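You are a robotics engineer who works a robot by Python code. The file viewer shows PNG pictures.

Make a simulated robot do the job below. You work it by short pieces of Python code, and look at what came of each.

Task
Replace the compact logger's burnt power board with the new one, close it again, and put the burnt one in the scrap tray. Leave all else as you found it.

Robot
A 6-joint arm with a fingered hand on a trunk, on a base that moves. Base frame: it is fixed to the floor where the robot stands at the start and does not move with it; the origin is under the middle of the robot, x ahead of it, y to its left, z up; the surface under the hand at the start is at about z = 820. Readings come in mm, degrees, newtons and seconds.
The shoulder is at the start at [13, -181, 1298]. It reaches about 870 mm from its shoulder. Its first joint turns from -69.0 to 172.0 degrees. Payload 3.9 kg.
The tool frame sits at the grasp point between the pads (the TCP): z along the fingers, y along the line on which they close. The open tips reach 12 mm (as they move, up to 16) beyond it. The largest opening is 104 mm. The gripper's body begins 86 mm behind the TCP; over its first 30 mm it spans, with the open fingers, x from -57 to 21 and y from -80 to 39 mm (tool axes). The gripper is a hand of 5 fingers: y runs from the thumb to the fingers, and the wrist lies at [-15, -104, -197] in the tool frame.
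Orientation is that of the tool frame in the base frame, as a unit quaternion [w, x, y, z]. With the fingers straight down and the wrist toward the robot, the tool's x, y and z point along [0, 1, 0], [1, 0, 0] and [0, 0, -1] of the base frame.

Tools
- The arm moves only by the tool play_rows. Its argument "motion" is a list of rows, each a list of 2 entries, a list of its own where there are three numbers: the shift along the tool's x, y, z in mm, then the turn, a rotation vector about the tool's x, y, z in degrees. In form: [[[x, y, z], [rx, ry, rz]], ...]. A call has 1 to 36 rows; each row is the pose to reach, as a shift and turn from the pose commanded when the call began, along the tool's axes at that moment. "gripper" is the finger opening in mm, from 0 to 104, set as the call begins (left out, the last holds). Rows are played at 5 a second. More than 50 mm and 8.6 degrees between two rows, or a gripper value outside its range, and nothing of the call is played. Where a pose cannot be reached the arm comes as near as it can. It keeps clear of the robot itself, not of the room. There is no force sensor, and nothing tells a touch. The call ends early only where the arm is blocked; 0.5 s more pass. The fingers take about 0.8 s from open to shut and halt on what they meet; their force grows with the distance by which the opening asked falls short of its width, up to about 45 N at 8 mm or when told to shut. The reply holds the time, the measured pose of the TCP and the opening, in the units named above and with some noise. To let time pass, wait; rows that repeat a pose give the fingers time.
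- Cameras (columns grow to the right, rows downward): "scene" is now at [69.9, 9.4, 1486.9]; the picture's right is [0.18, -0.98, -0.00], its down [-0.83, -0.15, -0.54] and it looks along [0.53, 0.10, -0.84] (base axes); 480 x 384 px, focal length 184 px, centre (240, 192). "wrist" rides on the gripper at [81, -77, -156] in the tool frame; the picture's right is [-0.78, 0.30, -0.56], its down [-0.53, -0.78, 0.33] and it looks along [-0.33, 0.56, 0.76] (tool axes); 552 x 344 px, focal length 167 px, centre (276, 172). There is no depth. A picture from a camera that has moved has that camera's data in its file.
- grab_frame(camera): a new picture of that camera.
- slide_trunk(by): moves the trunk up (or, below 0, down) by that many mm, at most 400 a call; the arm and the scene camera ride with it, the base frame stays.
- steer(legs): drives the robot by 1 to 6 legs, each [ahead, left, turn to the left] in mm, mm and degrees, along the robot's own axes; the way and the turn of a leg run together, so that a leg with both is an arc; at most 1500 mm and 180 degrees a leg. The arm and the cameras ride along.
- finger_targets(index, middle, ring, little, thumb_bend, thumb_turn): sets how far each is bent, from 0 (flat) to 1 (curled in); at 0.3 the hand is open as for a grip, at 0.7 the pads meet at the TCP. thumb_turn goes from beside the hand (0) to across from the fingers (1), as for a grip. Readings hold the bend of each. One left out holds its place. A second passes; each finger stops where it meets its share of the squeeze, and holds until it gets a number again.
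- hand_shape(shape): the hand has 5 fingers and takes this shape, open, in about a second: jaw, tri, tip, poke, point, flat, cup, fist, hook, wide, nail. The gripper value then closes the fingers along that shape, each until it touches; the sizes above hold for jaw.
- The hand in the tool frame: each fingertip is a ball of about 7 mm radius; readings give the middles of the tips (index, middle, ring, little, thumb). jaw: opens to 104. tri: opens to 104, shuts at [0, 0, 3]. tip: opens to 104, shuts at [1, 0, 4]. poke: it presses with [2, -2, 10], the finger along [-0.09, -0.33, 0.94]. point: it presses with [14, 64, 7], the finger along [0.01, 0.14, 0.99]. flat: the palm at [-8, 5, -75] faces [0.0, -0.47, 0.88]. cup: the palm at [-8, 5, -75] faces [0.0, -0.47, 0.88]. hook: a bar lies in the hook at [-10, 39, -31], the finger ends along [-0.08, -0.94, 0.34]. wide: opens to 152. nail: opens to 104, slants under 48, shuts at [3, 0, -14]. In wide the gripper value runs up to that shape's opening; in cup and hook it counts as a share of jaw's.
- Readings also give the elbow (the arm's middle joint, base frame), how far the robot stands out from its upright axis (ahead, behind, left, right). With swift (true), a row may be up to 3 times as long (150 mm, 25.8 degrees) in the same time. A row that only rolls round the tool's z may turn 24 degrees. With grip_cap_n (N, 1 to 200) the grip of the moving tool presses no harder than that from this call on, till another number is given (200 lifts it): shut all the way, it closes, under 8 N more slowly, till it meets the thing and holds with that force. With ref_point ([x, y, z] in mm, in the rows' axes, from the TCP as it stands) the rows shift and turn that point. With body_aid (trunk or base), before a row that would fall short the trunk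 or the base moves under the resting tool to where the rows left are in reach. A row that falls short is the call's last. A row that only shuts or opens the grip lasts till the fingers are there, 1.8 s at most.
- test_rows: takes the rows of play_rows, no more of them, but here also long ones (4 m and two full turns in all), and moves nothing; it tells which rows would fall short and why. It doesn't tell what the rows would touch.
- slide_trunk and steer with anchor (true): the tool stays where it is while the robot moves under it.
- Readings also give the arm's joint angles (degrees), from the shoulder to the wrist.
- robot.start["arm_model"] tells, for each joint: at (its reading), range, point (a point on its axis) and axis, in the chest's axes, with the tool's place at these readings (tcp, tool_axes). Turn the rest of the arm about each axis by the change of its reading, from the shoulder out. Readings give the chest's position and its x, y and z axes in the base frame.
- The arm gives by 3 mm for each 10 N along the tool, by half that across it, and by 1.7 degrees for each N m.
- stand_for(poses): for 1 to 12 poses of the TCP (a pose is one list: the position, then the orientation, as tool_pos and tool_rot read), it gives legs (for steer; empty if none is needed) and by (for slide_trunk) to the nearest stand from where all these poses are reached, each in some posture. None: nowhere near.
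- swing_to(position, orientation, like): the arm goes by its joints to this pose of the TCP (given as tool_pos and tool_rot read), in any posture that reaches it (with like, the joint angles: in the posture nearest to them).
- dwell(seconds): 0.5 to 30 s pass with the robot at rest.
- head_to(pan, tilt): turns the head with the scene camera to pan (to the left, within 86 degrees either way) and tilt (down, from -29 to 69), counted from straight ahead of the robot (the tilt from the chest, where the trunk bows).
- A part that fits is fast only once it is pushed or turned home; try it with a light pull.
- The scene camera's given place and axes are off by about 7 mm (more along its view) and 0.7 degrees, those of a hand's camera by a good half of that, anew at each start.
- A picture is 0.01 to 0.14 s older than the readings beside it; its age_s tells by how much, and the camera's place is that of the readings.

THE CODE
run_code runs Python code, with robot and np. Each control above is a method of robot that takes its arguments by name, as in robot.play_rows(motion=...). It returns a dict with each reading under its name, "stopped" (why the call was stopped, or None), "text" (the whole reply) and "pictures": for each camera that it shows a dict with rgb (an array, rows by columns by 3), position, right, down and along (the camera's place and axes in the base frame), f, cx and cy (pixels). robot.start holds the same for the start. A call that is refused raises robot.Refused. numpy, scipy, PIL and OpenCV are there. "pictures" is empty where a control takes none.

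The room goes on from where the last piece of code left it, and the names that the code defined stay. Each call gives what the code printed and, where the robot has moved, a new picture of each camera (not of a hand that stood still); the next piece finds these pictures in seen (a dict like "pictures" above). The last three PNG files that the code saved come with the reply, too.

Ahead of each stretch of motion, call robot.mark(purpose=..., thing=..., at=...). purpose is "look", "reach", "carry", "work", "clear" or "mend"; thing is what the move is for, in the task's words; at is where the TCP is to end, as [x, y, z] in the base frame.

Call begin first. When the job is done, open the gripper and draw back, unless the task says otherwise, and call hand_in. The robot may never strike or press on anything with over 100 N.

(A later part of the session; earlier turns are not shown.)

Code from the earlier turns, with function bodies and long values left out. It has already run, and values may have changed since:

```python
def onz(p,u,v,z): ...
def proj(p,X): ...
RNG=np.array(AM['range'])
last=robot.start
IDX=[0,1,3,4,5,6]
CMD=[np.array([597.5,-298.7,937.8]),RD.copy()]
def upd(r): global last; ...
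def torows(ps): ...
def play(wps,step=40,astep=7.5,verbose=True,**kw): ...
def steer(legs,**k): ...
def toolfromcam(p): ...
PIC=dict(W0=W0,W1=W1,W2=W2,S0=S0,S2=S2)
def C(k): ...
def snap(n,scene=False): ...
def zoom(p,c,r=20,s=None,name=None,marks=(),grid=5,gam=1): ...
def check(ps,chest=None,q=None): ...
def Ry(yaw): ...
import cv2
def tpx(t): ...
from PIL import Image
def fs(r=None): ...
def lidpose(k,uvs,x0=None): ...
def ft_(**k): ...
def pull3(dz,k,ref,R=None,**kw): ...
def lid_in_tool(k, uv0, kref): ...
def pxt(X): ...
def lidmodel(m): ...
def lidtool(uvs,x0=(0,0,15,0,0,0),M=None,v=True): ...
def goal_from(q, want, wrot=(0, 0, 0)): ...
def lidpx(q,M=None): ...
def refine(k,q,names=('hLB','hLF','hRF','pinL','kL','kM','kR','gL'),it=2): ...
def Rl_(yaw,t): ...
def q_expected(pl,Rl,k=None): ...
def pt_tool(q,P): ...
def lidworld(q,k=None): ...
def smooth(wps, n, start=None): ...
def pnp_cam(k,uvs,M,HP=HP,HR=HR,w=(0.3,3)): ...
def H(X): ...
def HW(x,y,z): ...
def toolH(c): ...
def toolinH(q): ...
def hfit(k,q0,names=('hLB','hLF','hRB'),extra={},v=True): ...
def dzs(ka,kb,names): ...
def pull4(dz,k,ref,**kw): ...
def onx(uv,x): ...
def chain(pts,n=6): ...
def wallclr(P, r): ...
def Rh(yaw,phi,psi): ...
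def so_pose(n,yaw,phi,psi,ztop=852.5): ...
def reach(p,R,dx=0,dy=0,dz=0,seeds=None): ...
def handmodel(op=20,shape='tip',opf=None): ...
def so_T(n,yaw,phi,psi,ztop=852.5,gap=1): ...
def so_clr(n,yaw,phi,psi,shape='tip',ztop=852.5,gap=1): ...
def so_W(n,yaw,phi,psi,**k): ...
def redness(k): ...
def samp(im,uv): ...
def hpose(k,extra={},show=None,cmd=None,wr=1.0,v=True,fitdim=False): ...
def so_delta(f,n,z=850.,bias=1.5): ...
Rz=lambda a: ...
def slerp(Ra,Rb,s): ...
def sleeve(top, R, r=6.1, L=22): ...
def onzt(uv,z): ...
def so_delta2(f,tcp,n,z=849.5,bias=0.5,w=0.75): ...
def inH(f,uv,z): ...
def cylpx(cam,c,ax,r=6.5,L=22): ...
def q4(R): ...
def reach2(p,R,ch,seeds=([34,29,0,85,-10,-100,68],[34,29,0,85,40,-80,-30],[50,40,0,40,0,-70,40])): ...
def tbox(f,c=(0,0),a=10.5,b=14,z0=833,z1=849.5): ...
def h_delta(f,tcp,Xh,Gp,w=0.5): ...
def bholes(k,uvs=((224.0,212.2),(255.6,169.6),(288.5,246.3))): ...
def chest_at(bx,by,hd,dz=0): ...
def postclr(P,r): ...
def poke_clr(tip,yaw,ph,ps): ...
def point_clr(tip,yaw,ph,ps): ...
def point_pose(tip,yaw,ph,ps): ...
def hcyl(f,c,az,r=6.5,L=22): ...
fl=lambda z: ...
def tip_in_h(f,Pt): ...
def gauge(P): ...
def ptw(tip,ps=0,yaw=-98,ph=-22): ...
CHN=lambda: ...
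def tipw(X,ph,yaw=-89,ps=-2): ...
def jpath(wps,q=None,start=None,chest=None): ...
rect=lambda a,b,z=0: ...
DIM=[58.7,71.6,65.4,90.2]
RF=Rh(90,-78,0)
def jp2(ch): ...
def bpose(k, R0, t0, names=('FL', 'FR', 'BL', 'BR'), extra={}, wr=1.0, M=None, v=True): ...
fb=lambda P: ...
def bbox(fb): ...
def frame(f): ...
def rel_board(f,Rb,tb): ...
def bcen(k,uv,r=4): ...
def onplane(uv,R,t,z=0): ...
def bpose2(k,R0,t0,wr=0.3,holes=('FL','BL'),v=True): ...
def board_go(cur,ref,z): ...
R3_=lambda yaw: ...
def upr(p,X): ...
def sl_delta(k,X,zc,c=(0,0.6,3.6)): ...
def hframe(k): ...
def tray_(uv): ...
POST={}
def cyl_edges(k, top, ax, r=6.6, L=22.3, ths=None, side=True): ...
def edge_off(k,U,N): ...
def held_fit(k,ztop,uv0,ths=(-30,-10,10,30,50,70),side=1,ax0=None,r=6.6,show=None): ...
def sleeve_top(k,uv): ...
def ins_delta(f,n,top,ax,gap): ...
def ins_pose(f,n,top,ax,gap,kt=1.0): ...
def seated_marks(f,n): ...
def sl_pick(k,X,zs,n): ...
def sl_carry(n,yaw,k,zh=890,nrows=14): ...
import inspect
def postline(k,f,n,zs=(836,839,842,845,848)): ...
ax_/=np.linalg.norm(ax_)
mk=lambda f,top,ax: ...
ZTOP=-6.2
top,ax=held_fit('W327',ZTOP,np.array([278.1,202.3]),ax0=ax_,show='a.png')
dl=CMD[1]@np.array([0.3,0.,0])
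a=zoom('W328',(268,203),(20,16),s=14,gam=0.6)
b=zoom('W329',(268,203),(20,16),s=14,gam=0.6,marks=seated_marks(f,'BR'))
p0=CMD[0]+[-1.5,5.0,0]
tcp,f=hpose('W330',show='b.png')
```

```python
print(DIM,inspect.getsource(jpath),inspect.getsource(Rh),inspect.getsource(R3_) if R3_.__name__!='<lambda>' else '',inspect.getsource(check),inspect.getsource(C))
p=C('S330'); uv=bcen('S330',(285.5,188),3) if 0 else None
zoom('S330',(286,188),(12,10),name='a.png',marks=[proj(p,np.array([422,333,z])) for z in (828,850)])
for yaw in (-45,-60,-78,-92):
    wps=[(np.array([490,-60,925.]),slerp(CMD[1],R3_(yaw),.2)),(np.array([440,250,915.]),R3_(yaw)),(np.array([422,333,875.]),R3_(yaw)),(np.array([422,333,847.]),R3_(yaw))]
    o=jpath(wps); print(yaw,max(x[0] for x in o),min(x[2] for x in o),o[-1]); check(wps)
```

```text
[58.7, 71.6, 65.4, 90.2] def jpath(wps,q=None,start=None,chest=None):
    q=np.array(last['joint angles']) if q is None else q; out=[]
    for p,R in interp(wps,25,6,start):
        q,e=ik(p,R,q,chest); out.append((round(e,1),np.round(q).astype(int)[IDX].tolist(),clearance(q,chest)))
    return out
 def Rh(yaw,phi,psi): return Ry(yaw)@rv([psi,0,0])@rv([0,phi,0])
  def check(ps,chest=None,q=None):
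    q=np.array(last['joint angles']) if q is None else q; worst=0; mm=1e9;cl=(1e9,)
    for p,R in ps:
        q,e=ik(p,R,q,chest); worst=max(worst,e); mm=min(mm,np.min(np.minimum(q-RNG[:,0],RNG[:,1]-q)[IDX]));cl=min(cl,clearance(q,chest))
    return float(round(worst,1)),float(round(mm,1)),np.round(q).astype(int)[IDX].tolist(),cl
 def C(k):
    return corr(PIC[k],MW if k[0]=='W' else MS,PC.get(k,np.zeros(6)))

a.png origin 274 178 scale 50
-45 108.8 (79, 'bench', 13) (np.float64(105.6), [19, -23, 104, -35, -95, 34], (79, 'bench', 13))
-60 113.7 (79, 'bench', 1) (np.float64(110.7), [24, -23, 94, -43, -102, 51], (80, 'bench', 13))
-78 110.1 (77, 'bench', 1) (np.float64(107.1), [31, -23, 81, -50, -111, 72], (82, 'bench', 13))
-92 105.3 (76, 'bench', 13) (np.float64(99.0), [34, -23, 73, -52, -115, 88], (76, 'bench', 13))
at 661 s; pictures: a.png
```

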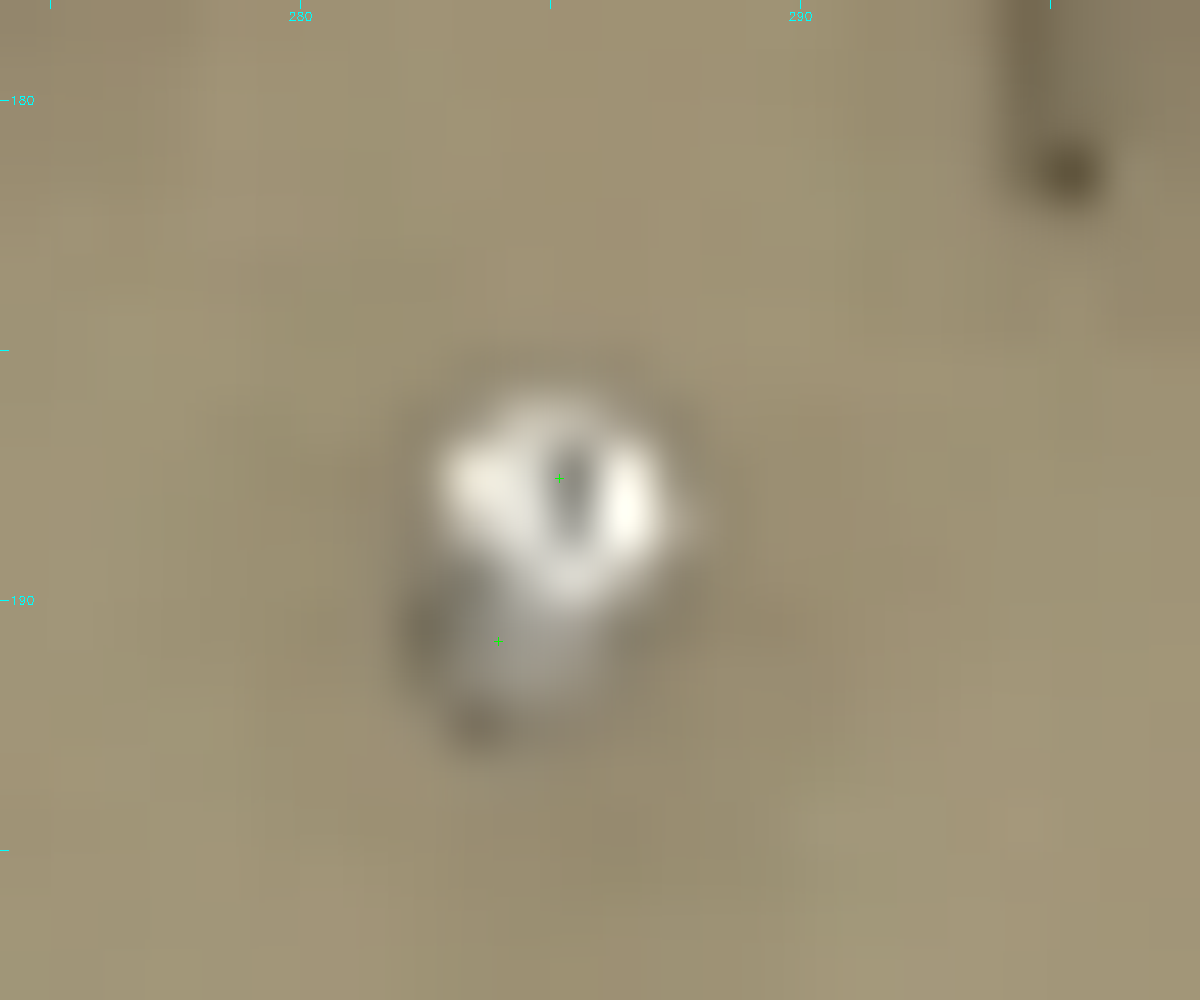

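```python
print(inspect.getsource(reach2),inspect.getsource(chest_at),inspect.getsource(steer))
tasks={'mat-45':(np.array([422,333,846.]),R3_(-45)),'mat-10':(np.array([422,333,846.]),R3_(-10)),'mat-85':(np.array([422,333,846.]),R3_(-85)),'FL':(HW(-34,46,868),R3_(-42)),'BL':(HW(34,34,868),R3_(-88)),'lying':(np.array([618,-116,813.]),Ry(-71)),'RF':(np.array([436,335,844.]),RF),'RF410':(np.array([436,410,844.]),RF)}
for bx in (-15,-60,-100):
  for by in (405,460,510,550,590):
    ch=chest_at(bx,by,0); print(bx,by,{n:reach2(p,R,ch)[:2] for n,(p,R) in tasks.items()})
```

```text
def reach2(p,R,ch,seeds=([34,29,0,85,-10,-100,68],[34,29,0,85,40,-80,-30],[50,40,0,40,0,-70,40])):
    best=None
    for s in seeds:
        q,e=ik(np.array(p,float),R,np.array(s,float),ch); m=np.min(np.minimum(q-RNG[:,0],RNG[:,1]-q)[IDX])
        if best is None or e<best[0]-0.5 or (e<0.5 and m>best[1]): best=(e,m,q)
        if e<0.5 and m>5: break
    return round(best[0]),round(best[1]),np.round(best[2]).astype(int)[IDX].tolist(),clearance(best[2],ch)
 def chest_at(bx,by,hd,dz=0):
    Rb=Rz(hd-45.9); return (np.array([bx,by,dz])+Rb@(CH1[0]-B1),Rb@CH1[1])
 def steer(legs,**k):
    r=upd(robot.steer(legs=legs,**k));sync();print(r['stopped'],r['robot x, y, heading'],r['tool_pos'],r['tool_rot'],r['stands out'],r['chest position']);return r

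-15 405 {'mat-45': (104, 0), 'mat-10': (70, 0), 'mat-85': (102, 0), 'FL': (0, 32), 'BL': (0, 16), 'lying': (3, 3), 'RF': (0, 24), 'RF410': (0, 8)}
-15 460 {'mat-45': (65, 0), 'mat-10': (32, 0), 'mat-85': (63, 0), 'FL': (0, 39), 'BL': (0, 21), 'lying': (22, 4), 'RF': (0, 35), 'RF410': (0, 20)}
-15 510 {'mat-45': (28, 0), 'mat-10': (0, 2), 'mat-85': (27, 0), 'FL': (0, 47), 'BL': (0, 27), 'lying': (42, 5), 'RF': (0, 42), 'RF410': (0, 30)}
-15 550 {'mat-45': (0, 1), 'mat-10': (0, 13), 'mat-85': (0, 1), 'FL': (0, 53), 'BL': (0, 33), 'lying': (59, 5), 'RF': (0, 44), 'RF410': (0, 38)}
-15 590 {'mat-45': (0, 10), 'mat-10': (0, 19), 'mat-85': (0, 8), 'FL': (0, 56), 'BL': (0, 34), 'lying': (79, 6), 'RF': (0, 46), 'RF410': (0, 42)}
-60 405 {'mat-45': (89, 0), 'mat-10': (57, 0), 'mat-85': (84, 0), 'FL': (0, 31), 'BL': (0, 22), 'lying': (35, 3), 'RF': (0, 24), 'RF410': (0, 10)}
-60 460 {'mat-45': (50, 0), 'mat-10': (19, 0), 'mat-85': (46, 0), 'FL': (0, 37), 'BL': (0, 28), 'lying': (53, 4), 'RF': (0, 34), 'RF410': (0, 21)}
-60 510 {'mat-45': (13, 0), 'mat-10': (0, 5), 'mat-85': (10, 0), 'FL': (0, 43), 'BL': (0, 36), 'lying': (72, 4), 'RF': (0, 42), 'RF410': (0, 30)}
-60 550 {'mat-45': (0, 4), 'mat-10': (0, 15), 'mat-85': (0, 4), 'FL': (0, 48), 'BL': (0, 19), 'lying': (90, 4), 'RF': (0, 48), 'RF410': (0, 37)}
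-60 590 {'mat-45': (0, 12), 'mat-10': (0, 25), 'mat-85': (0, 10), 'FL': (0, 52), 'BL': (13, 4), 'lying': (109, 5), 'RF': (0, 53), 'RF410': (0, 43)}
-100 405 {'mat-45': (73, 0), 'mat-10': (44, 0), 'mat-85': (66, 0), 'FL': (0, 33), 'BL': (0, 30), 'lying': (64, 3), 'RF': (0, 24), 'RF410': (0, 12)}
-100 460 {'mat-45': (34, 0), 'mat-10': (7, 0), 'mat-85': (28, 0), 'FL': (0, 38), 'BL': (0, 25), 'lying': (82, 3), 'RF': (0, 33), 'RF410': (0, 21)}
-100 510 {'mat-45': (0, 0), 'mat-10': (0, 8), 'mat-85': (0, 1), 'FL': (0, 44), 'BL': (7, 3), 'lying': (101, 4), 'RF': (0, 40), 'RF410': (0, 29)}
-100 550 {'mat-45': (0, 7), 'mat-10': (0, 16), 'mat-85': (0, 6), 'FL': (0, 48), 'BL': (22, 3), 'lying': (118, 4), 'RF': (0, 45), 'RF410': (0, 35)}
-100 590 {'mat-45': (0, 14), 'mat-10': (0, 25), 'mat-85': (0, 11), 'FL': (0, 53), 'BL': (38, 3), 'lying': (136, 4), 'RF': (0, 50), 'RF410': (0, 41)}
at 661 s; pictures: none, as the robot has not moved
```

```python
print(last['tool_pos'],last['robot x, y, heading'] if 'robot x, y, heading' in last else '',CMD[0])
def lying(k,uv,z=826.5,r=16):
    p=C(k); im=PIC[k]['rgb'].astype('f4').mean(2); X0=onz(p,*uv,z)
    g=np.mgrid[-22:22.1:.5,-22:22.1:.5].reshape(2,-1).T; P=np.c_[X0[:2]+g,np.full(len(g),z)]
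    U=np.array([proj(p,x) for x in P]); v=samp(im,U); bg=np.median(v); w=(v>bg+0.3*(v.max()-bg)).astype(float)
    c=(P[:,:2]*w[:,None]).sum(0)/w.sum(); Cv=np.cov((P[:,:2]-c).T,aweights=w); ev,V=np.linalg.eigh(Cv)
    return c.round(1),round(np.degrees(np.arctan2(V[1,1],V[0,1]))%180,1),np.sqrt(12*ev).round(1)
for k,uv in (('W330',(175,171)),('W327',(176,164)),('W323',(174,169))): print(k,lying(k,uv))
for Y in (150,100,60):
    T=np.array([389.,Y,844])
    wps=[(np.array([618,-116,830.]),Ry(-71)),(np.array([610,-110,915.]),Ry(-71)),(np.array([520,-20,935.]),Rh(-30,-12,0)),(np.array([440,Y-60,925.]),Rh(30,-35,0)),(np.array([400,Y-10,895.]),Rh(80,-66,0)),(T+[0,0,14],RF),(T,RF)]
    o=jpath(wps[1:]); print(Y,max(x[0] for x in o),min(x[2] for x in o),o[-1])
    print(robot.test_rows(motion=torows(wps[1:]))['text'][:600])
```

```text
[508.5, -134.6, 907.2] [-15.7, 404.6, -0.1] [ 509.08 -135.77  906.97]
W330 (array([ 617.7, -115.2]), np.float64(20.0), array([12.9, 22.5]))
W327 (array([ 617. , -115.2]), np.float64(20.3), array([12.8, 22.5]))
W323 (array([ 617.4, -115.3]), np.float64(19.3), array([12.8, 22.6]))
150 9.4 (25, 'bench', 13) (np.float64(9.1), [-28, 58, 124, 135, -8, -172], (25, 'bench', 13))
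would fall short: row 5, 6 (row 5: the arm can't take that pose from this posture; short by 7.0 mm and 3.0 degrees; another posture of the arm reaches the last pose; with body_aid the robot looks for a place from which the rows are in reach)
fingertips at the last pose, as now bent (base frame): [[391.0, 166.0, 834.0], [395.0, 166.0, 851.0], [340.0, 143.0, 879.0], [336.0, 142.0, 893.0], [391.0, 133.0, 843.0]]
100 10.3 (28, 'bench', 13) (np.float64(0.0), [-30, 45, 103, -27, 30, -24], (28, 'bench', 13))
would fall short: row 4, 5 (row 4: the arm can't take that pose from this posture; short by 26.0 mm and 24.0 degrees; another posture of the arm reaches the last pose; with body_aid the robot looks for a place from which the rows are in reach)
fingertips at the last pose, as now bent (base frame): [[391.0, 116.0, 834.0], [395.0, 116.0, 851.0], [340.0, 93.0, 879.0], [336.0, 92.0, 893.0], [391.0, 83.0, 843.0]]
60 29.3 (28, 'bench', 13) (np.float64(0.0), [-32, 51, 100, -14, 33, -32], (28, 'bench', 13))
would fall short: row 4, 5, 6 (row 4: the arm can't take that pose from this posture; short by 61.0 mm and 54.0 degrees; another posture of the arm reaches the last pose; with body_aid the robot looks for a place from which the rows are in reach)
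fingertips at the last pose, as now bent (base frame): [[391.0, 76.0, 834.0], [395.0, 76.0, 851.0], [340.0, 53.0, 879.0], [335.0, 52.0, 893.0], [391.0, 43.0, 843.0]]
at 661 s; pictures: scene, wrist
```

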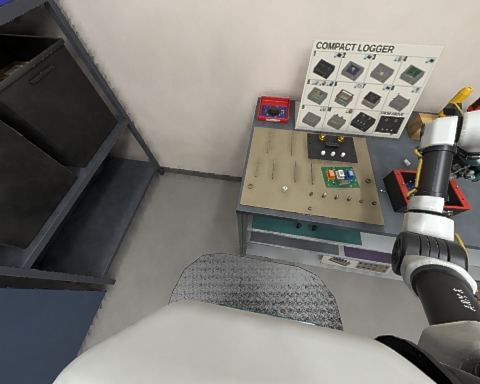

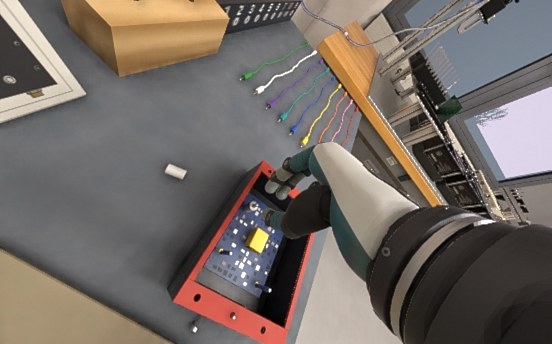

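```python
def su_path(T,yf,P0,R0):
    T=np.array(T,float); Rf=Rh(yf,-78,0); y0=np.degrees(np.arctan2(-R0[0,0],R0[1,0]))
    L=lambda s,z:np.r_[(P0+(T-P0)*s)[:2],z]
    return [(L(.3,935),Rh(y0+(yf-y0)*.28,-8,0)),(L(.7,930),Rh(y0+(yf-y0)*.63,-30,0)),(L(.96,895),Rh(y0+(yf-y0)*.94,-66,0)),(T+[0,0,14],Rf),(T,Rf)]
b0=np.array([-15.7,404.6,0])
for b in ((-15.7,404.6),(-30,575)):
  sh=b0-np.r_[b,0]
  for T in ((389,100,844),(389,160,844),(400,250,844),(436,410,844)):
    for yf in (50,70,90,110):
        P0=np.array([610,-110,915.]); w=su_path(np.array(T)+sh,yf,P0,Ry(-71))
        o=jpath([(P0,Ry(-71))]+w); e=max(x[0] for x in o)
        if e<4:
            t=robot.test_rows(motion=torows(w))['text'].split('\n')[0]
            print(b,T,yf,e,min(abs(x[1][4]) for x in o),min(x[2] for x in o),o[-1][1],t[:130])
```

```text
(-15.7, 404.6) (389, 100, 844) 50 1.4 9 (20, 'bench', 13) [-27, 8, 118, -33, -9, -42] every row is in reach
(-15.7, 404.6) (389, 100, 844) 70 0.0 4 (27, 'bench', 13) [-33, 31, 125, 30, -4, -87] every row is in reach
(-15.7, 404.6) (389, 160, 844) 50 0.0 18 (20, 'bench', 13) [-26, -13, 128, 8, -18, -102] would fall short: row 3, 4, 5 (row 3: the arm would meet the robot's body; short by 79.0 mm and 44.0 degrees; another posture of t
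(-15.7, 404.6) (389, 160, 844) 70 0.0 18 (27, 'bench', 13) [-30, 15, 131, 39, -18, -109] every row is in reach
(-15.7, 404.6) (400, 250, 844) 90 0.0 36 (22, 'bench', 13) [-23, 15, 131, 65, -36, -134] would fall short: row 3, 4, 5 (row 3: the arm would meet the robot's body; short by 99.0 mm and 57.0 degrees; another posture of t
(-15.7, 404.6) (400, 250, 844) 110 0.0 40 (17, 'bench', 13) [-16, 36, 122, 101, -43, -150] would fall short: row 4 (row 4: the arm would meet the robot's body; short by 37.0 mm and 319.0 degrees; another posture of the ar
(-30, 575) (389, 160, 844) 50 0.0 21 (15, 'bench', 13) [-31, 53, 101, -96, -21, 65] every row is in reach
(-30, 575) (400, 250, 844) 50 0.0 9 (15, 'bench', 13) [-24, 23, 108, -71, -9, 10] every row is in reach
(-30, 575) (400, 250, 844) 70 0.0 4 (16, 'bench', 13) [-29, 35, 121, 34, -4, -88] every row is in reach
(-30, 575) (400, 250, 844) 90 3.9 0 (17, 'bench', 13) [-24, 45, 97, -30, 34, -19] would fall short: row 3, 4 (row 3: the arm can't take that pose from this posture; short by 20.0 mm and 16.0 degrees; another post
(-30, 575) (436, 410, 844) 70 0.0 35 (15, 'bench', 13) [-16, -10, 126, 35, -35, -126] would fall short: row 3, 4, 5 (row 3: the arm would meet the robot's body; short by 96.0 mm and 54.0 degrees; another posture of t
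(-30, 575) (436, 410, 844) 90 0.0 38 (11, 'bench', 14) [-14, 15, 124, 65, -38, -132] would fall short: row 3, 4, 5 (row 3: the arm would meet the robot's body; short by 49.0 mm and 30.0 degrees; another posture of t
(-30, 575) (436, 410, 844) 110 0.0 47 (-25, 'bench', 14) [-6, 32, 114, 99, -50, -149] would fall short: row 4 (row 4: the arm would meet the robot's body; short by 36.0 mm and 316.0 degrees; another posture of the ar
at 661 s; pictures: scene, wrist
```

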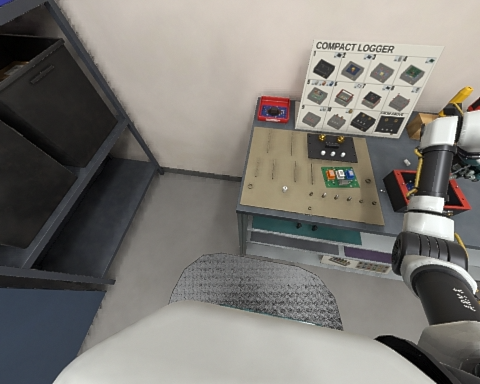

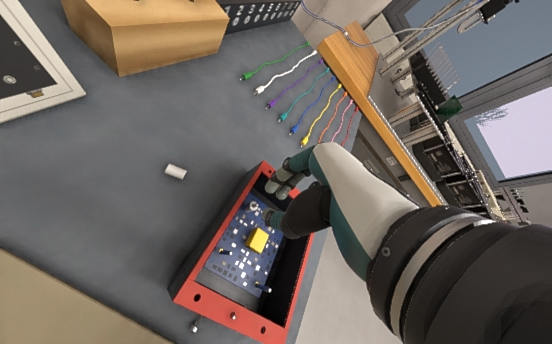

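```python
RL=Ry(-70.1); XL=np.array([617.4,-115.2,826.5]); TL=XL-RL@np.array([5,-1.5,0]); TL[2]=813
wps=[(np.array([560,-128,912.]),slerp(CMD[1],RL,.5)),(np.r_[TL[:2]-[6,0],885],RL),(np.r_[TL[:2],840],RL)]
t=robot.test_rows(motion=torows(wps+[(TL,RL)]))['text']; print(t)
print(jpath(wps+[(TL,RL)])[-1])
if t.startswith('every'):
    robot.mark(purpose='reach',thing='standoff',at=[float(v) for v in TL])
    upd(robot.hand_shape(shape='nail'))
    play(smooth(wps,9),gripper=25,grip_cap_n=200); fs(); snap('331')
    print(lying('W331',proj(C('W331'),XL))); zoom('W331',(262,205),(40,30),gam=0.8,name='a.png')
```

```text
every row is in reach
fingertips at the last pose, as now bent (base frame): [[626.0, -130.0, 807.0], [609.0, -136.0, 807.0], [587.0, -120.0, 867.0], [575.0, -123.0, 874.0], [607.0, -102.0, 809.0]]
(np.float64(0.0), [64, 18, 15, -26, -57, 66], (24, 'logger', 13))
t 664.6 stop None pos [ 612.  -118.9  840. ] err [-1.2 -0.6  0. ] rerr [ 0.   0.  -0.1] w 25.0 q [58.9, 18.5, 0.0, 30.5, -21.8, -67.1, 61.5]
t 664.6 p [612.0, -118.9, 840.0] w 25.0 bend [0.71, 0.93, 0.95, 0.96, 0.5, 1.0] I [  1.4  21.  -13.7] M [ -9.1  -3.8 -46.5] T [  2.4 -20.  -14.7]
(array([ 614.7, -117. ]), np.float64(22.9), array([12.9, 22.6]))
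a.png origin 222 175 scale 16
at 665 s; pictures: scene, wrist, a.png
```

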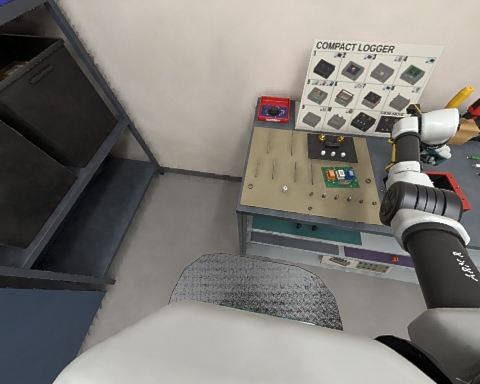

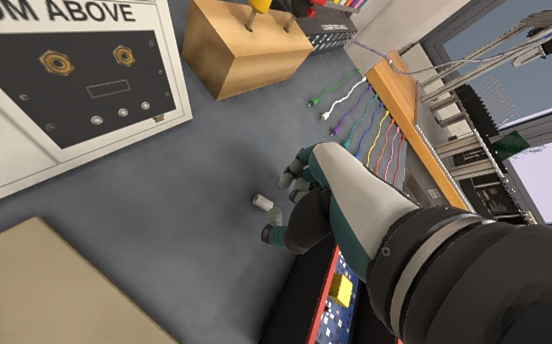

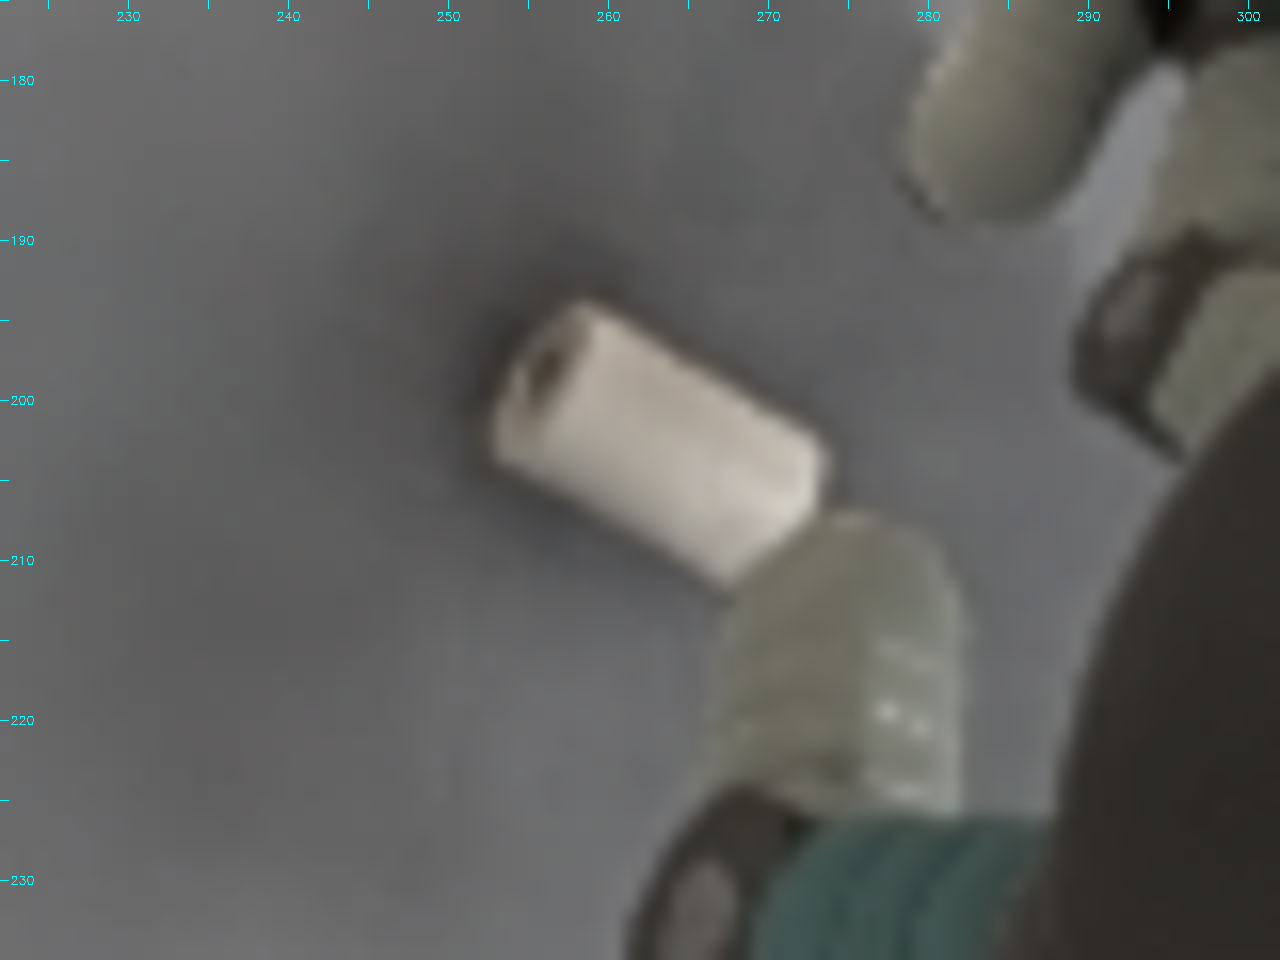

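```python
p=C('W331'); A=onz(p,256.0,198.4,826.5); B=onz(p,269.8,207.2,826.5); print(A,B,np.linalg.norm(A-B),np.degrees(np.arctan2(*(A-B)[1::-1])))
u=(A-B)/np.linalg.norm(A-B); XL=A-u*11.1
pt,Rt=toolfromcam(PIC['W331']); d=XL-(pt+Rt@np.array([5,-1.2,0])); d[2]=0; print(XL,d)
tg=CMD[0]+d; tg[2]=813.3
play(smooth([(tg+[0,0,12],RL),(tg,RL)],5)); fs(); snap('332')
p=C('W332'); pt,Rt=toolfromcam(PIC['W332']); print('in tool',Rt.T@(XL-pt))
zoom('W332',(275,202),(30,24),gam=0.8,name='a.png',marks=[proj(p,XL+u*11.1),proj(p,XL-u*11.1)])
```

```text
[ 627.11 -112.07  826.5 ] [ 606.67 -118.6   826.5 ] 21.451596279929582 17.715569279816133
[ 616.53 -115.45  826.5 ] [0.92 1.85 0.  ]
t 665.8 stop None pos [ 613.5 -117.2  813.3] err [-0.6 -0.7  0. ] rerr [ 0.   0.  -0.1] w 25.1 q [60.8, 17.8, 0.0, 21.6, -24.1, -60.7, 64.9]
t 665.8 p [613.5, -117.2, 813.3] w 25.1 bend [0.71, 0.93, 0.95, 0.96, 0.5, 1.0] I [  1.4  21.  -13.7] M [ -9.1  -3.8 -46.5] T [  2.4 -20.  -14.7]
in tool [  3.66  -0.7  -13.71]
a.png origin 245 178 scale 20
at 666 s; pictures: scene, wrist, a.png
```

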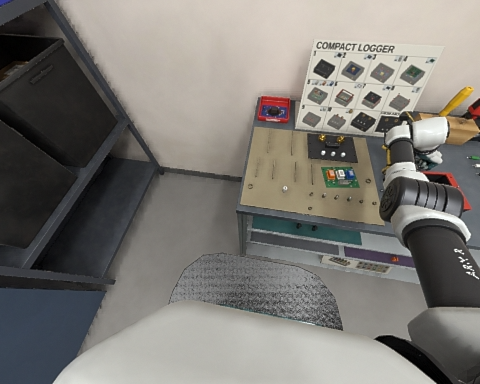

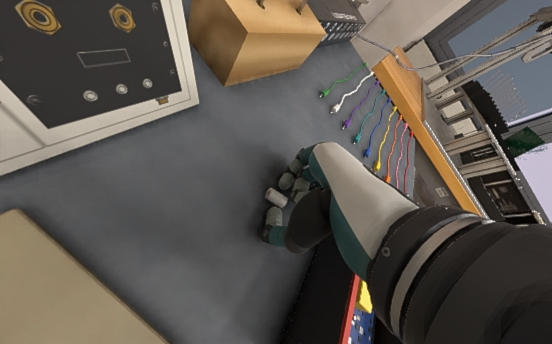

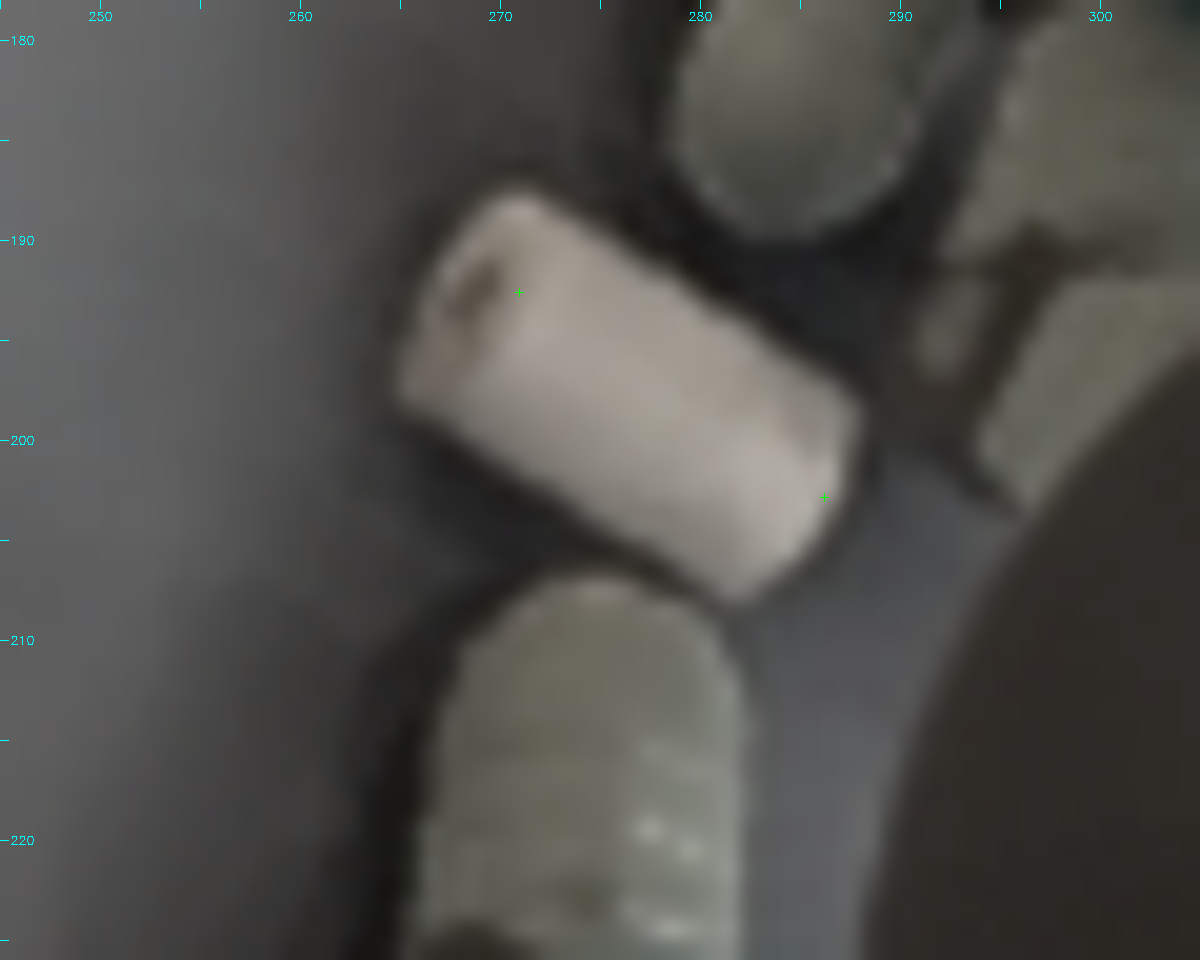

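```python
print(onzt(np.array([276.3,197.9]),-13.7))
p0=CMD[0]+RL@np.array([1.2,-0.3,0])
play([(p0,RL)]*3,gripper=0,grip_cap_n=5); fs(); snap('333')
robot.mark(purpose='carry',thing='standoff',at=[380.,110.,844.])
play([(p0+[0,0,z],RL) for z in (3,9,18,30)]); fs(); snap('334')
a=zoom('W333',(277,200),(22,20),s=13,gam=0.8); b=zoom('W334',(277,200),(22,20),s=13,gam=0.8); Image.fromarray(np.hstack([a,b])).save('a.png')
```

```text
[  6.52  -2.36 -13.7 ]
t 667.6 stop None pos [ 615.3 -116.6  813.7] err [ 0.1 -0.8  0.4] rerr [-0.1 -0.1 -0.1] w 7.5 q [61.5, 17.6, 0.0, 20.3, -24.6, -60.1, 65.4]
t 667.6 p [615.3, -116.6, 813.7] w 7.5 bend [0.75, 0.97, 0.99, 1.0, 0.5, 1.0] I [  3.7   9.8 -14.6] M [ -9.7  -4.8 -54.4] T [  3.1 -12.9 -16. ]
t 669.5 stop None pos [ 614.2 -116.6  841.7] err [-1.  -0.8 -1.6] rerr [ 0.   0.  -0.1] w 7.4 q [59.5, 18.2, 0.0, 29.9, -22.1, -67.1, 61.8]
t 669.5 p [614.2, -116.6, 841.7] w 7.4 bend [0.74, 1.0, 1.0, 1.0, 0.5, 1.0] I [  4.3   9.9 -13. ] M [ -8.9  -2.9 -56.7] T [  3.1 -12.9 -16. ]
at 669 s; pictures: scene, wrist, a.png
```

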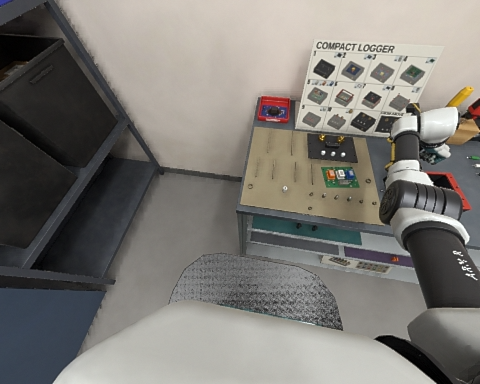

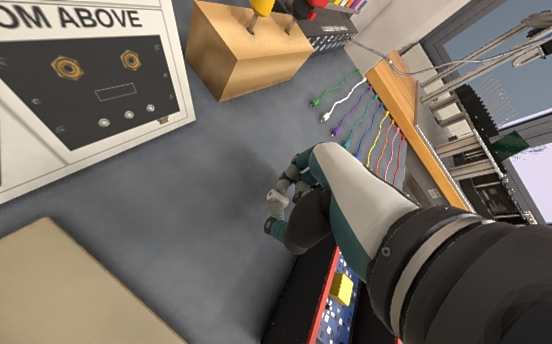

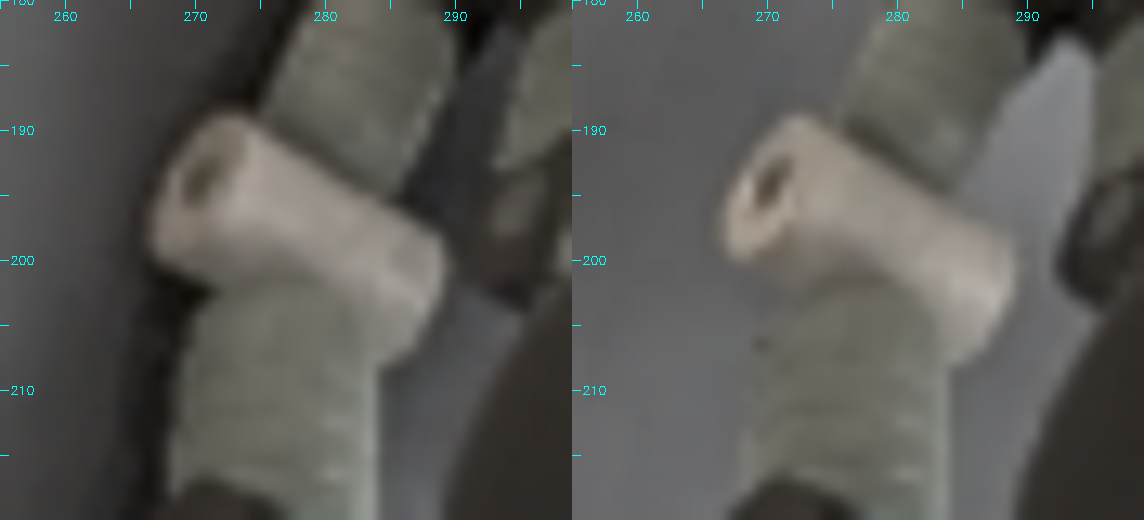

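```python
play(smooth([(np.array([612,-114,885.]),RL),(np.array([590,-105,915.]),Rh(-62,-2,0))],6))
steer([[-14.6,170.4,0.1]]); snap('335',True)
P0,R0=CMD[0].copy(),CMD[1].copy(); w=su_path((380,110,844),50,P0,R0)
o=jpath(w); print(max(x[0] for x in o),min(abs(x[1][4]) for x in o),min(x[2] for x in o),o[-1]); print(robot.test_rows(motion=torows(w))['text'])
ims=[]
for k in ('W301','W302','W303','W304','W311','W312','W313','W335'):
    im=zoom(k,(277,200),(22,20),s=7,gam=0.8); cv2.putText(im,k,(220,270),0,.7,(255,255,0),2); ims.append(im); print(k,toolfromcam(PIC[k])[0].round(1))
Image.fromarray(np.vstack([np.hstack(ims[:4]),np.hstack(ims[4:])])).save('a.png')
```

```text
t 671.1 stop None pos [ 587.6 -104.7  914.7] err [-2.4  0.3 -0.3] rerr [ 0.1  0.  -0.1] w 7.8 q [51.8, 20.7, 0.0, 58.3, -14.8, -84.5, 46.7]
None [-30.8, 570.6, -0.1] [574.9, 64.9, 914.5] [0.003, 0.97, 0.242, -0.017] [647.0, 310.0, 284.0, 557.0] [-41.6, 569.5, 1205.9]
17.7 29 (24, 'bench', 13) (np.float64(0.0), [-37, 65, 96, -100, -29, 82], (24, 'bench', 13))
would fall short: row 3, 4 (row 3: the arm can't take that pose from this posture; short by 38.0 mm and 31.0 degrees; another posture of the arm reaches the last pose; with body_aid the robot looks for a place from which the rows are in reach)
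fingertips at the last pose, as now bent (base frame): [[375.0, 128.0, 842.0], [337.0, 144.0, 864.0], [333.0, 144.0, 882.0], [331.0, 145.0, 894.0], [360.0, 111.0, 842.0]]
W301 [436.3 335.4 845.1]
W302 [428.1 339.8 900.2]
W303 [508.7 408.1 881.2]
W304 [506.2 409.4 853.9]
W311 [595.3 -72.7 865.1]
W312 [598.1 -75.4 839. ]
W313 [598.1 -75.4 839.1]
W335 [574.6  64.5 914.4]
at 673 s; pictures: scene, wrist, a.png
```

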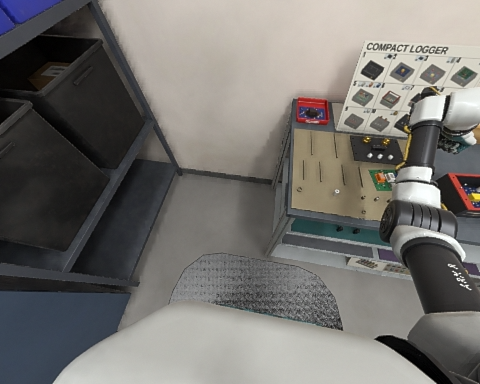

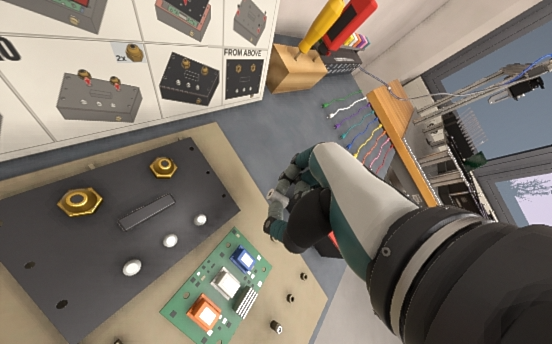

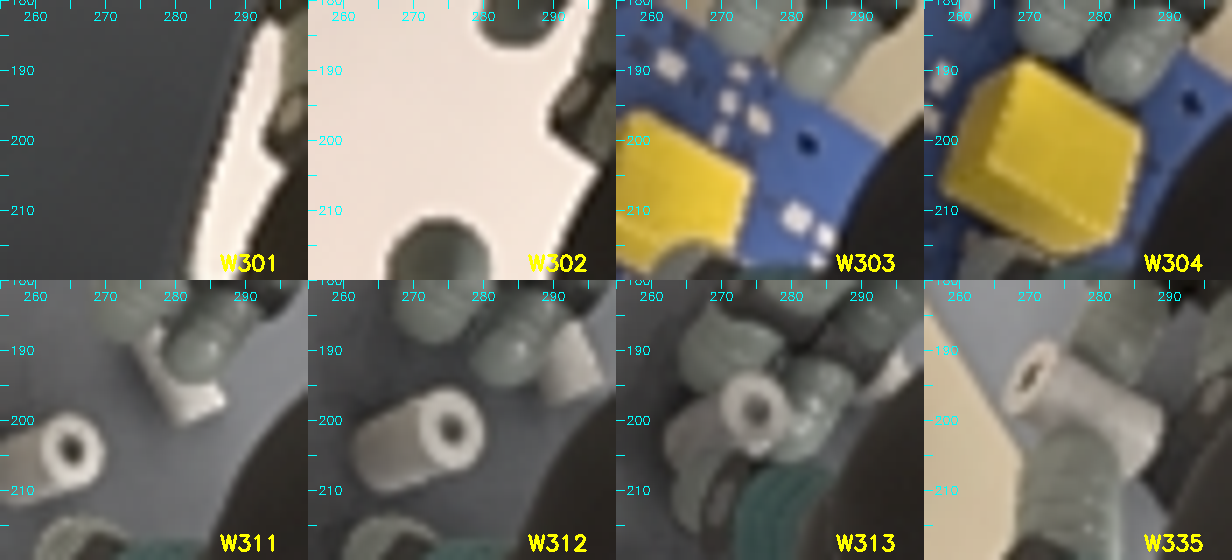

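```python
print(RNG[IDX]); print([ (x[0],x[1]) for x in jpath(w)])
for T in ((380,110,844),(380,135,844),(385,160,844)):
  for yf in (30,40,50,60):
    w=su_path(T,yf,P0,R0); o=jpath(w); q=np.array([x[1] for x in o])
    print(T,yf,max(x[0] for x in o),min(abs(x[1][4]) for x in o),np.abs(np.diff(q,axis=0)).max(),min(x[2] for x in o),o[-1][1],robot.test_rows(motion=torows(w))['text'][:60])
```

```text
[[ -66.  170.]
 [ -23.  147.]
 [   2.  144.]
 [-164.  164.]
 [-115.  115.]
 [-172.  172.]]
[(np.float64(0.0), [49, 22, 63, -11, -85, 41]), (np.float64(0.0), [46, 24, 69, -8, -86, 37]), (np.float64(0.0), [43, 25, 74, -5, -87, 32]), (np.float64(0.0), [41, 27, 79, -1, -88, 28]), (np.float64(0.0), [38, 29, 84, 3, -89, 24]), (np.float64(0.0), [36, 31, 88, 7, -90, 20]), (np.float64(0.0), [32, 32, 92, 9, -89, 17]), (np.float64(0.0), [29, 34, 96, 10, -88, 14]), (np.float64(0.0), [26, 36, 100, 12, -87, 11]), (np.float64(0.0), [22, 38, 104, 14, -86, 8]), (np.float64(0.0), [19, 40, 107, 16, -84, 6]), (np.float64(0.0), [14, 43, 111, 18, -82, 4]), (np.float64(0.0), [10, 47, 114, 20, -79, 2]), (np.float64(0.0), [5, 52, 117, 22, -75, 2]), (np.float64(0.0), [-2, 56, 119, 20, -68, 4]), (np.float64(0.0), [-9, 60, 121, 16, -61, 8]), (np.float64(0.0), [-18, 67, 121, 9, -53, 16]), (np.float64(2.9), [-26, 74, 120, -1, -47, 27]), (np.float64(6.7), [-29, 73, 119, -10, -44, 29]), (np.float64(10.2), [-33, 74, 118, -20, -41, 33]), (np.float64(13.3), [-36, 75, 115, -31, -38, 40]), (np.float64(15.9), [-40, 77, 112, -43, -37, 49]), (np.float64(17.7), [-45, 80, 110, -55, -39, 60]), (np.float64(9.1), [-49, 84, 106, -67, -42, 71]), (np.float64(0.0), [-48, 80, 103, -78, -40, 76]), (np.float64(0.0), [-40, 70, 98, -94, -33, 79]), (np.float64(0.0), [-37, 65, 96, -100, -29, 82])]
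(380, 110, 844) 30 0.0 31 14 (15, 'bench', 13) [-25, 39, 102, -68, -31, 28] every row is in reach
fingertips at the last pose, as now be
(380, 110, 844) 40 0.0 27 16 (19, 'bench', 13) [-31, 52, 100, -82, -27, 54] every row is in reach
fingertips at the last pose, as now be
(380, 110, 844) 50 17.7 29 16 (24, 'bench', 13) [-37, 65, 96, -100, -29, 82] would fall short: row 3, 4 (row 3: the arm can't take that p
(380, 110, 844) 60 32.7 29 20 (29, 'bench', 13) [-40, 75, 92, -116, -34, 104] would fall short: row 3, 4, 5 (row 3: the arm can't take tha
(380, 135, 844) 30 0.0 30 14 (15, 'bench', 13) [-24, 33, 105, -67, -30, 20] every row is in reach
fingertips at the last pose, as now be
(380, 135, 844) 40 0.0 26 16 (19, 'bench', 13) [-30, 46, 102, -80, -26, 45] every row is in reach
fingertips at the last pose, as now be
(380, 135, 844) 50 9.0 26 15 (24, 'bench', 13) [-35, 60, 99, -98, -26, 74] would fall short: row 3, 4 (row 3: the arm can't take that p
(380, 135, 844) 60 25.5 31 19 (29, 'bench', 13) [-39, 71, 96, -115, -31, 98] would fall short: row 3, 4, 5 (row 3: the arm can't take tha
(385, 160, 844) 30 0.0 29 14 (15, 'bench', 13) [-22, 26, 106, -66, -29, 12] every row is in reach
fingertips at the last pose, as now be
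(385, 160, 844) 40 0.0 23 19 (17, 'bench', 13) [-27, 39, 104, -76, -23, 34] every row is in reach
fingertips at the last pose, as now be
(385, 160, 844) 50 0.0 22 18 (21, 'bench', 13) [-32, 54, 102, -96, -22, 66] every row is in reach
fingertips at the last pose, as now be
(385, 160, 844) 60 14.5 25 17 (26, 'bench', 13) [-35, 66, 99, -115, -25, 93] would fall short: row 3, 4 (row 3: the arm can't take that p
at 673 s; pictures: scene, wrist
```

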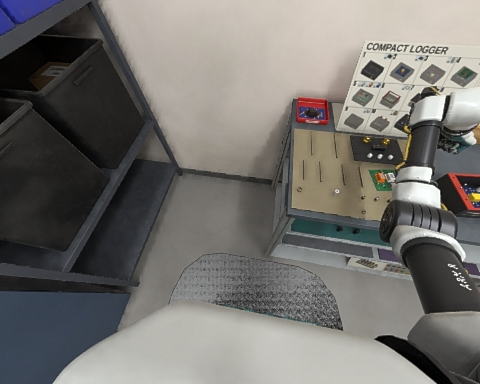

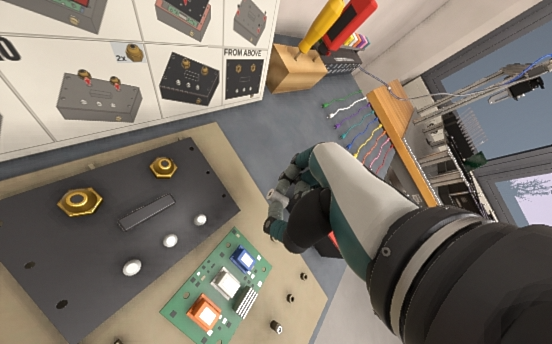

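```python
T=np.array([375,110,844.]); w=su_path(T,40,P0,R0); RS=w[-1][1]
t=robot.test_rows(motion=torows(w))['text']; print(t)
if t.startswith('every'):
    w[3]=(T+[0,0,10],RS)
    robot.mark(purpose='carry',thing='standoff',at=[float(v) for v in T])
    play(smooth(w[:4],26),astep=8.4); fs(); snap('336',True)
ims=[]
for k in ('W297','W298','W299','W300','W335','W336'):
    im=zoom(k,(277,200),(22,20),s=10,gam=0.8); cv2.putText(im,k,(320,380),0,.7,(255,255,0),2); ims.append(im); print(k,toolfromcam(PIC[k])[0].round(1))
Image.fromarray(np.vstack([np.hstack(ims[:3]),np.hstack(ims[3:])])).save('a.png')
```

```text
would fall short: row 3 (row 3: the arm can't take that pose from this posture; short by 8.0 mm and 5.0 degrees; another posture of the arm reaches the last pose; with body_aid the robot looks for a place from which the rows are in reach)
fingertips at the last pose, as now bent (base frame): [[373.0, 128.0, 842.0], [338.0, 151.0, 864.0], [335.0, 152.0, 882.0], [332.0, 153.0, 894.0], [355.0, 115.0, 843.0]]
W297 [ 469.8 -109.2  838. ]
W298 [ 470.7 -103.2  899.1]
W299 [378.6  77.9 898.6]
W300 [436.4 336.1 857.9]
W335 [574.6  64.5 914.4]
Traceback (most recent call last):
  File "code396", line 9, in <module>
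    im=zoom(k,(277,200),(22,20),s=10,gam=0.8); cv2.putText(im,k,(320,380),0,.7,(255,255,0),2); ims.append(im); print(k,toolfromcam(PIC[k])[0].round(1))
  File "code18", line 3, in zoom
    if isinstance(p,str): p=PIC[p]
                            ~~~^^^
KeyError: 'W336'
at 673 s; pictures: scene, wrist
```

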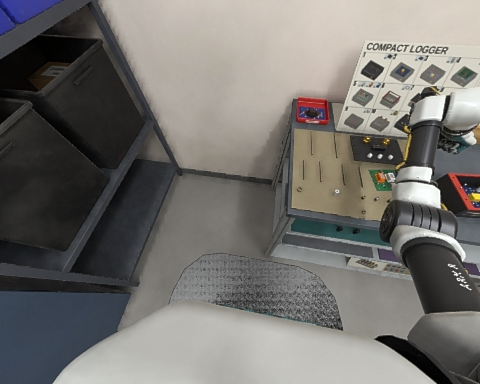

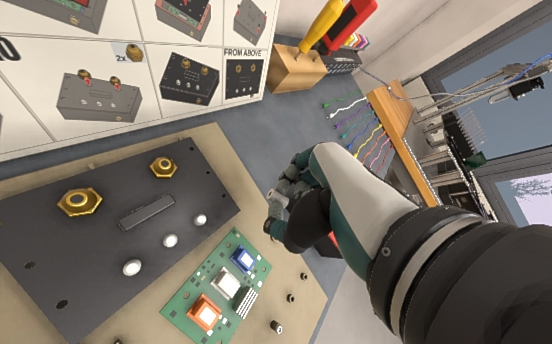

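```python
T=np.array([376,110,844.]); w=su_path(T,38,P0,R0); RS=w[-1][1]
w[1]=(w[1][0]+[8,0,-5],w[1][1]); w[2]=(w[2][0]+[10,0,-8],w[2][1]); w[3]=(T+[0,0,10],RS)
sm=smooth(w[:4],26); t=robot.test_rows(motion=torows([(a,b) for a,b,_ in sm]+[(T,RS)]))['text']; print(t); o=jpath(w); print(max(x[0] for x in o),min(x[2] for x in o))
if t.startswith('every'):
    robot.mark(purpose='carry',thing='standoff',at=[float(v) for v in T])
    play(sm,astep=8.4); fs(); snap('336',True)
    ims=[]
    for k in ('W298','W299','W335','W336'):
        im=zoom(k,(277,200),(22,20),s=12,gam=0.8); cv2.putText(im,k,(420,460),0,.7,(255,255,0),2); ims.append(im)
    Image.fromarray(np.vstack([np.hstack(ims[:2]),np.hstack(ims[2:])])).save('a.png')
```

```text
every row is in reach
fingertips at the last pose, as now bent (base frame): [[374.0, 128.0, 842.0], [341.0, 152.0, 864.0], [337.0, 154.0, 882.0], [335.0, 155.0, 894.0], [356.0, 116.0, 842.0]]
0.0 (19, 'bench', 13)
t 679.4 stop None pos [376.6 111.5 854.2] err [0.6 1.5 0.2] rerr [0.2 0.3 0. ] w 7.8 q [-32.0, 51.3, 0.0, 103.5, -74.0, -29.6, 44.7]
t 679.4 p [376.6, 111.5, 854.2] w 7.8 bend [0.75, 1.0, 1.0, 1.0, 0.5, 1.0] I [  3.5   9.8 -13.4] M [ -8.9  -2.9 -56.7] T [  3.2 -13.  -15.2]
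at 679 s; pictures: scene, wrist, a.png
```

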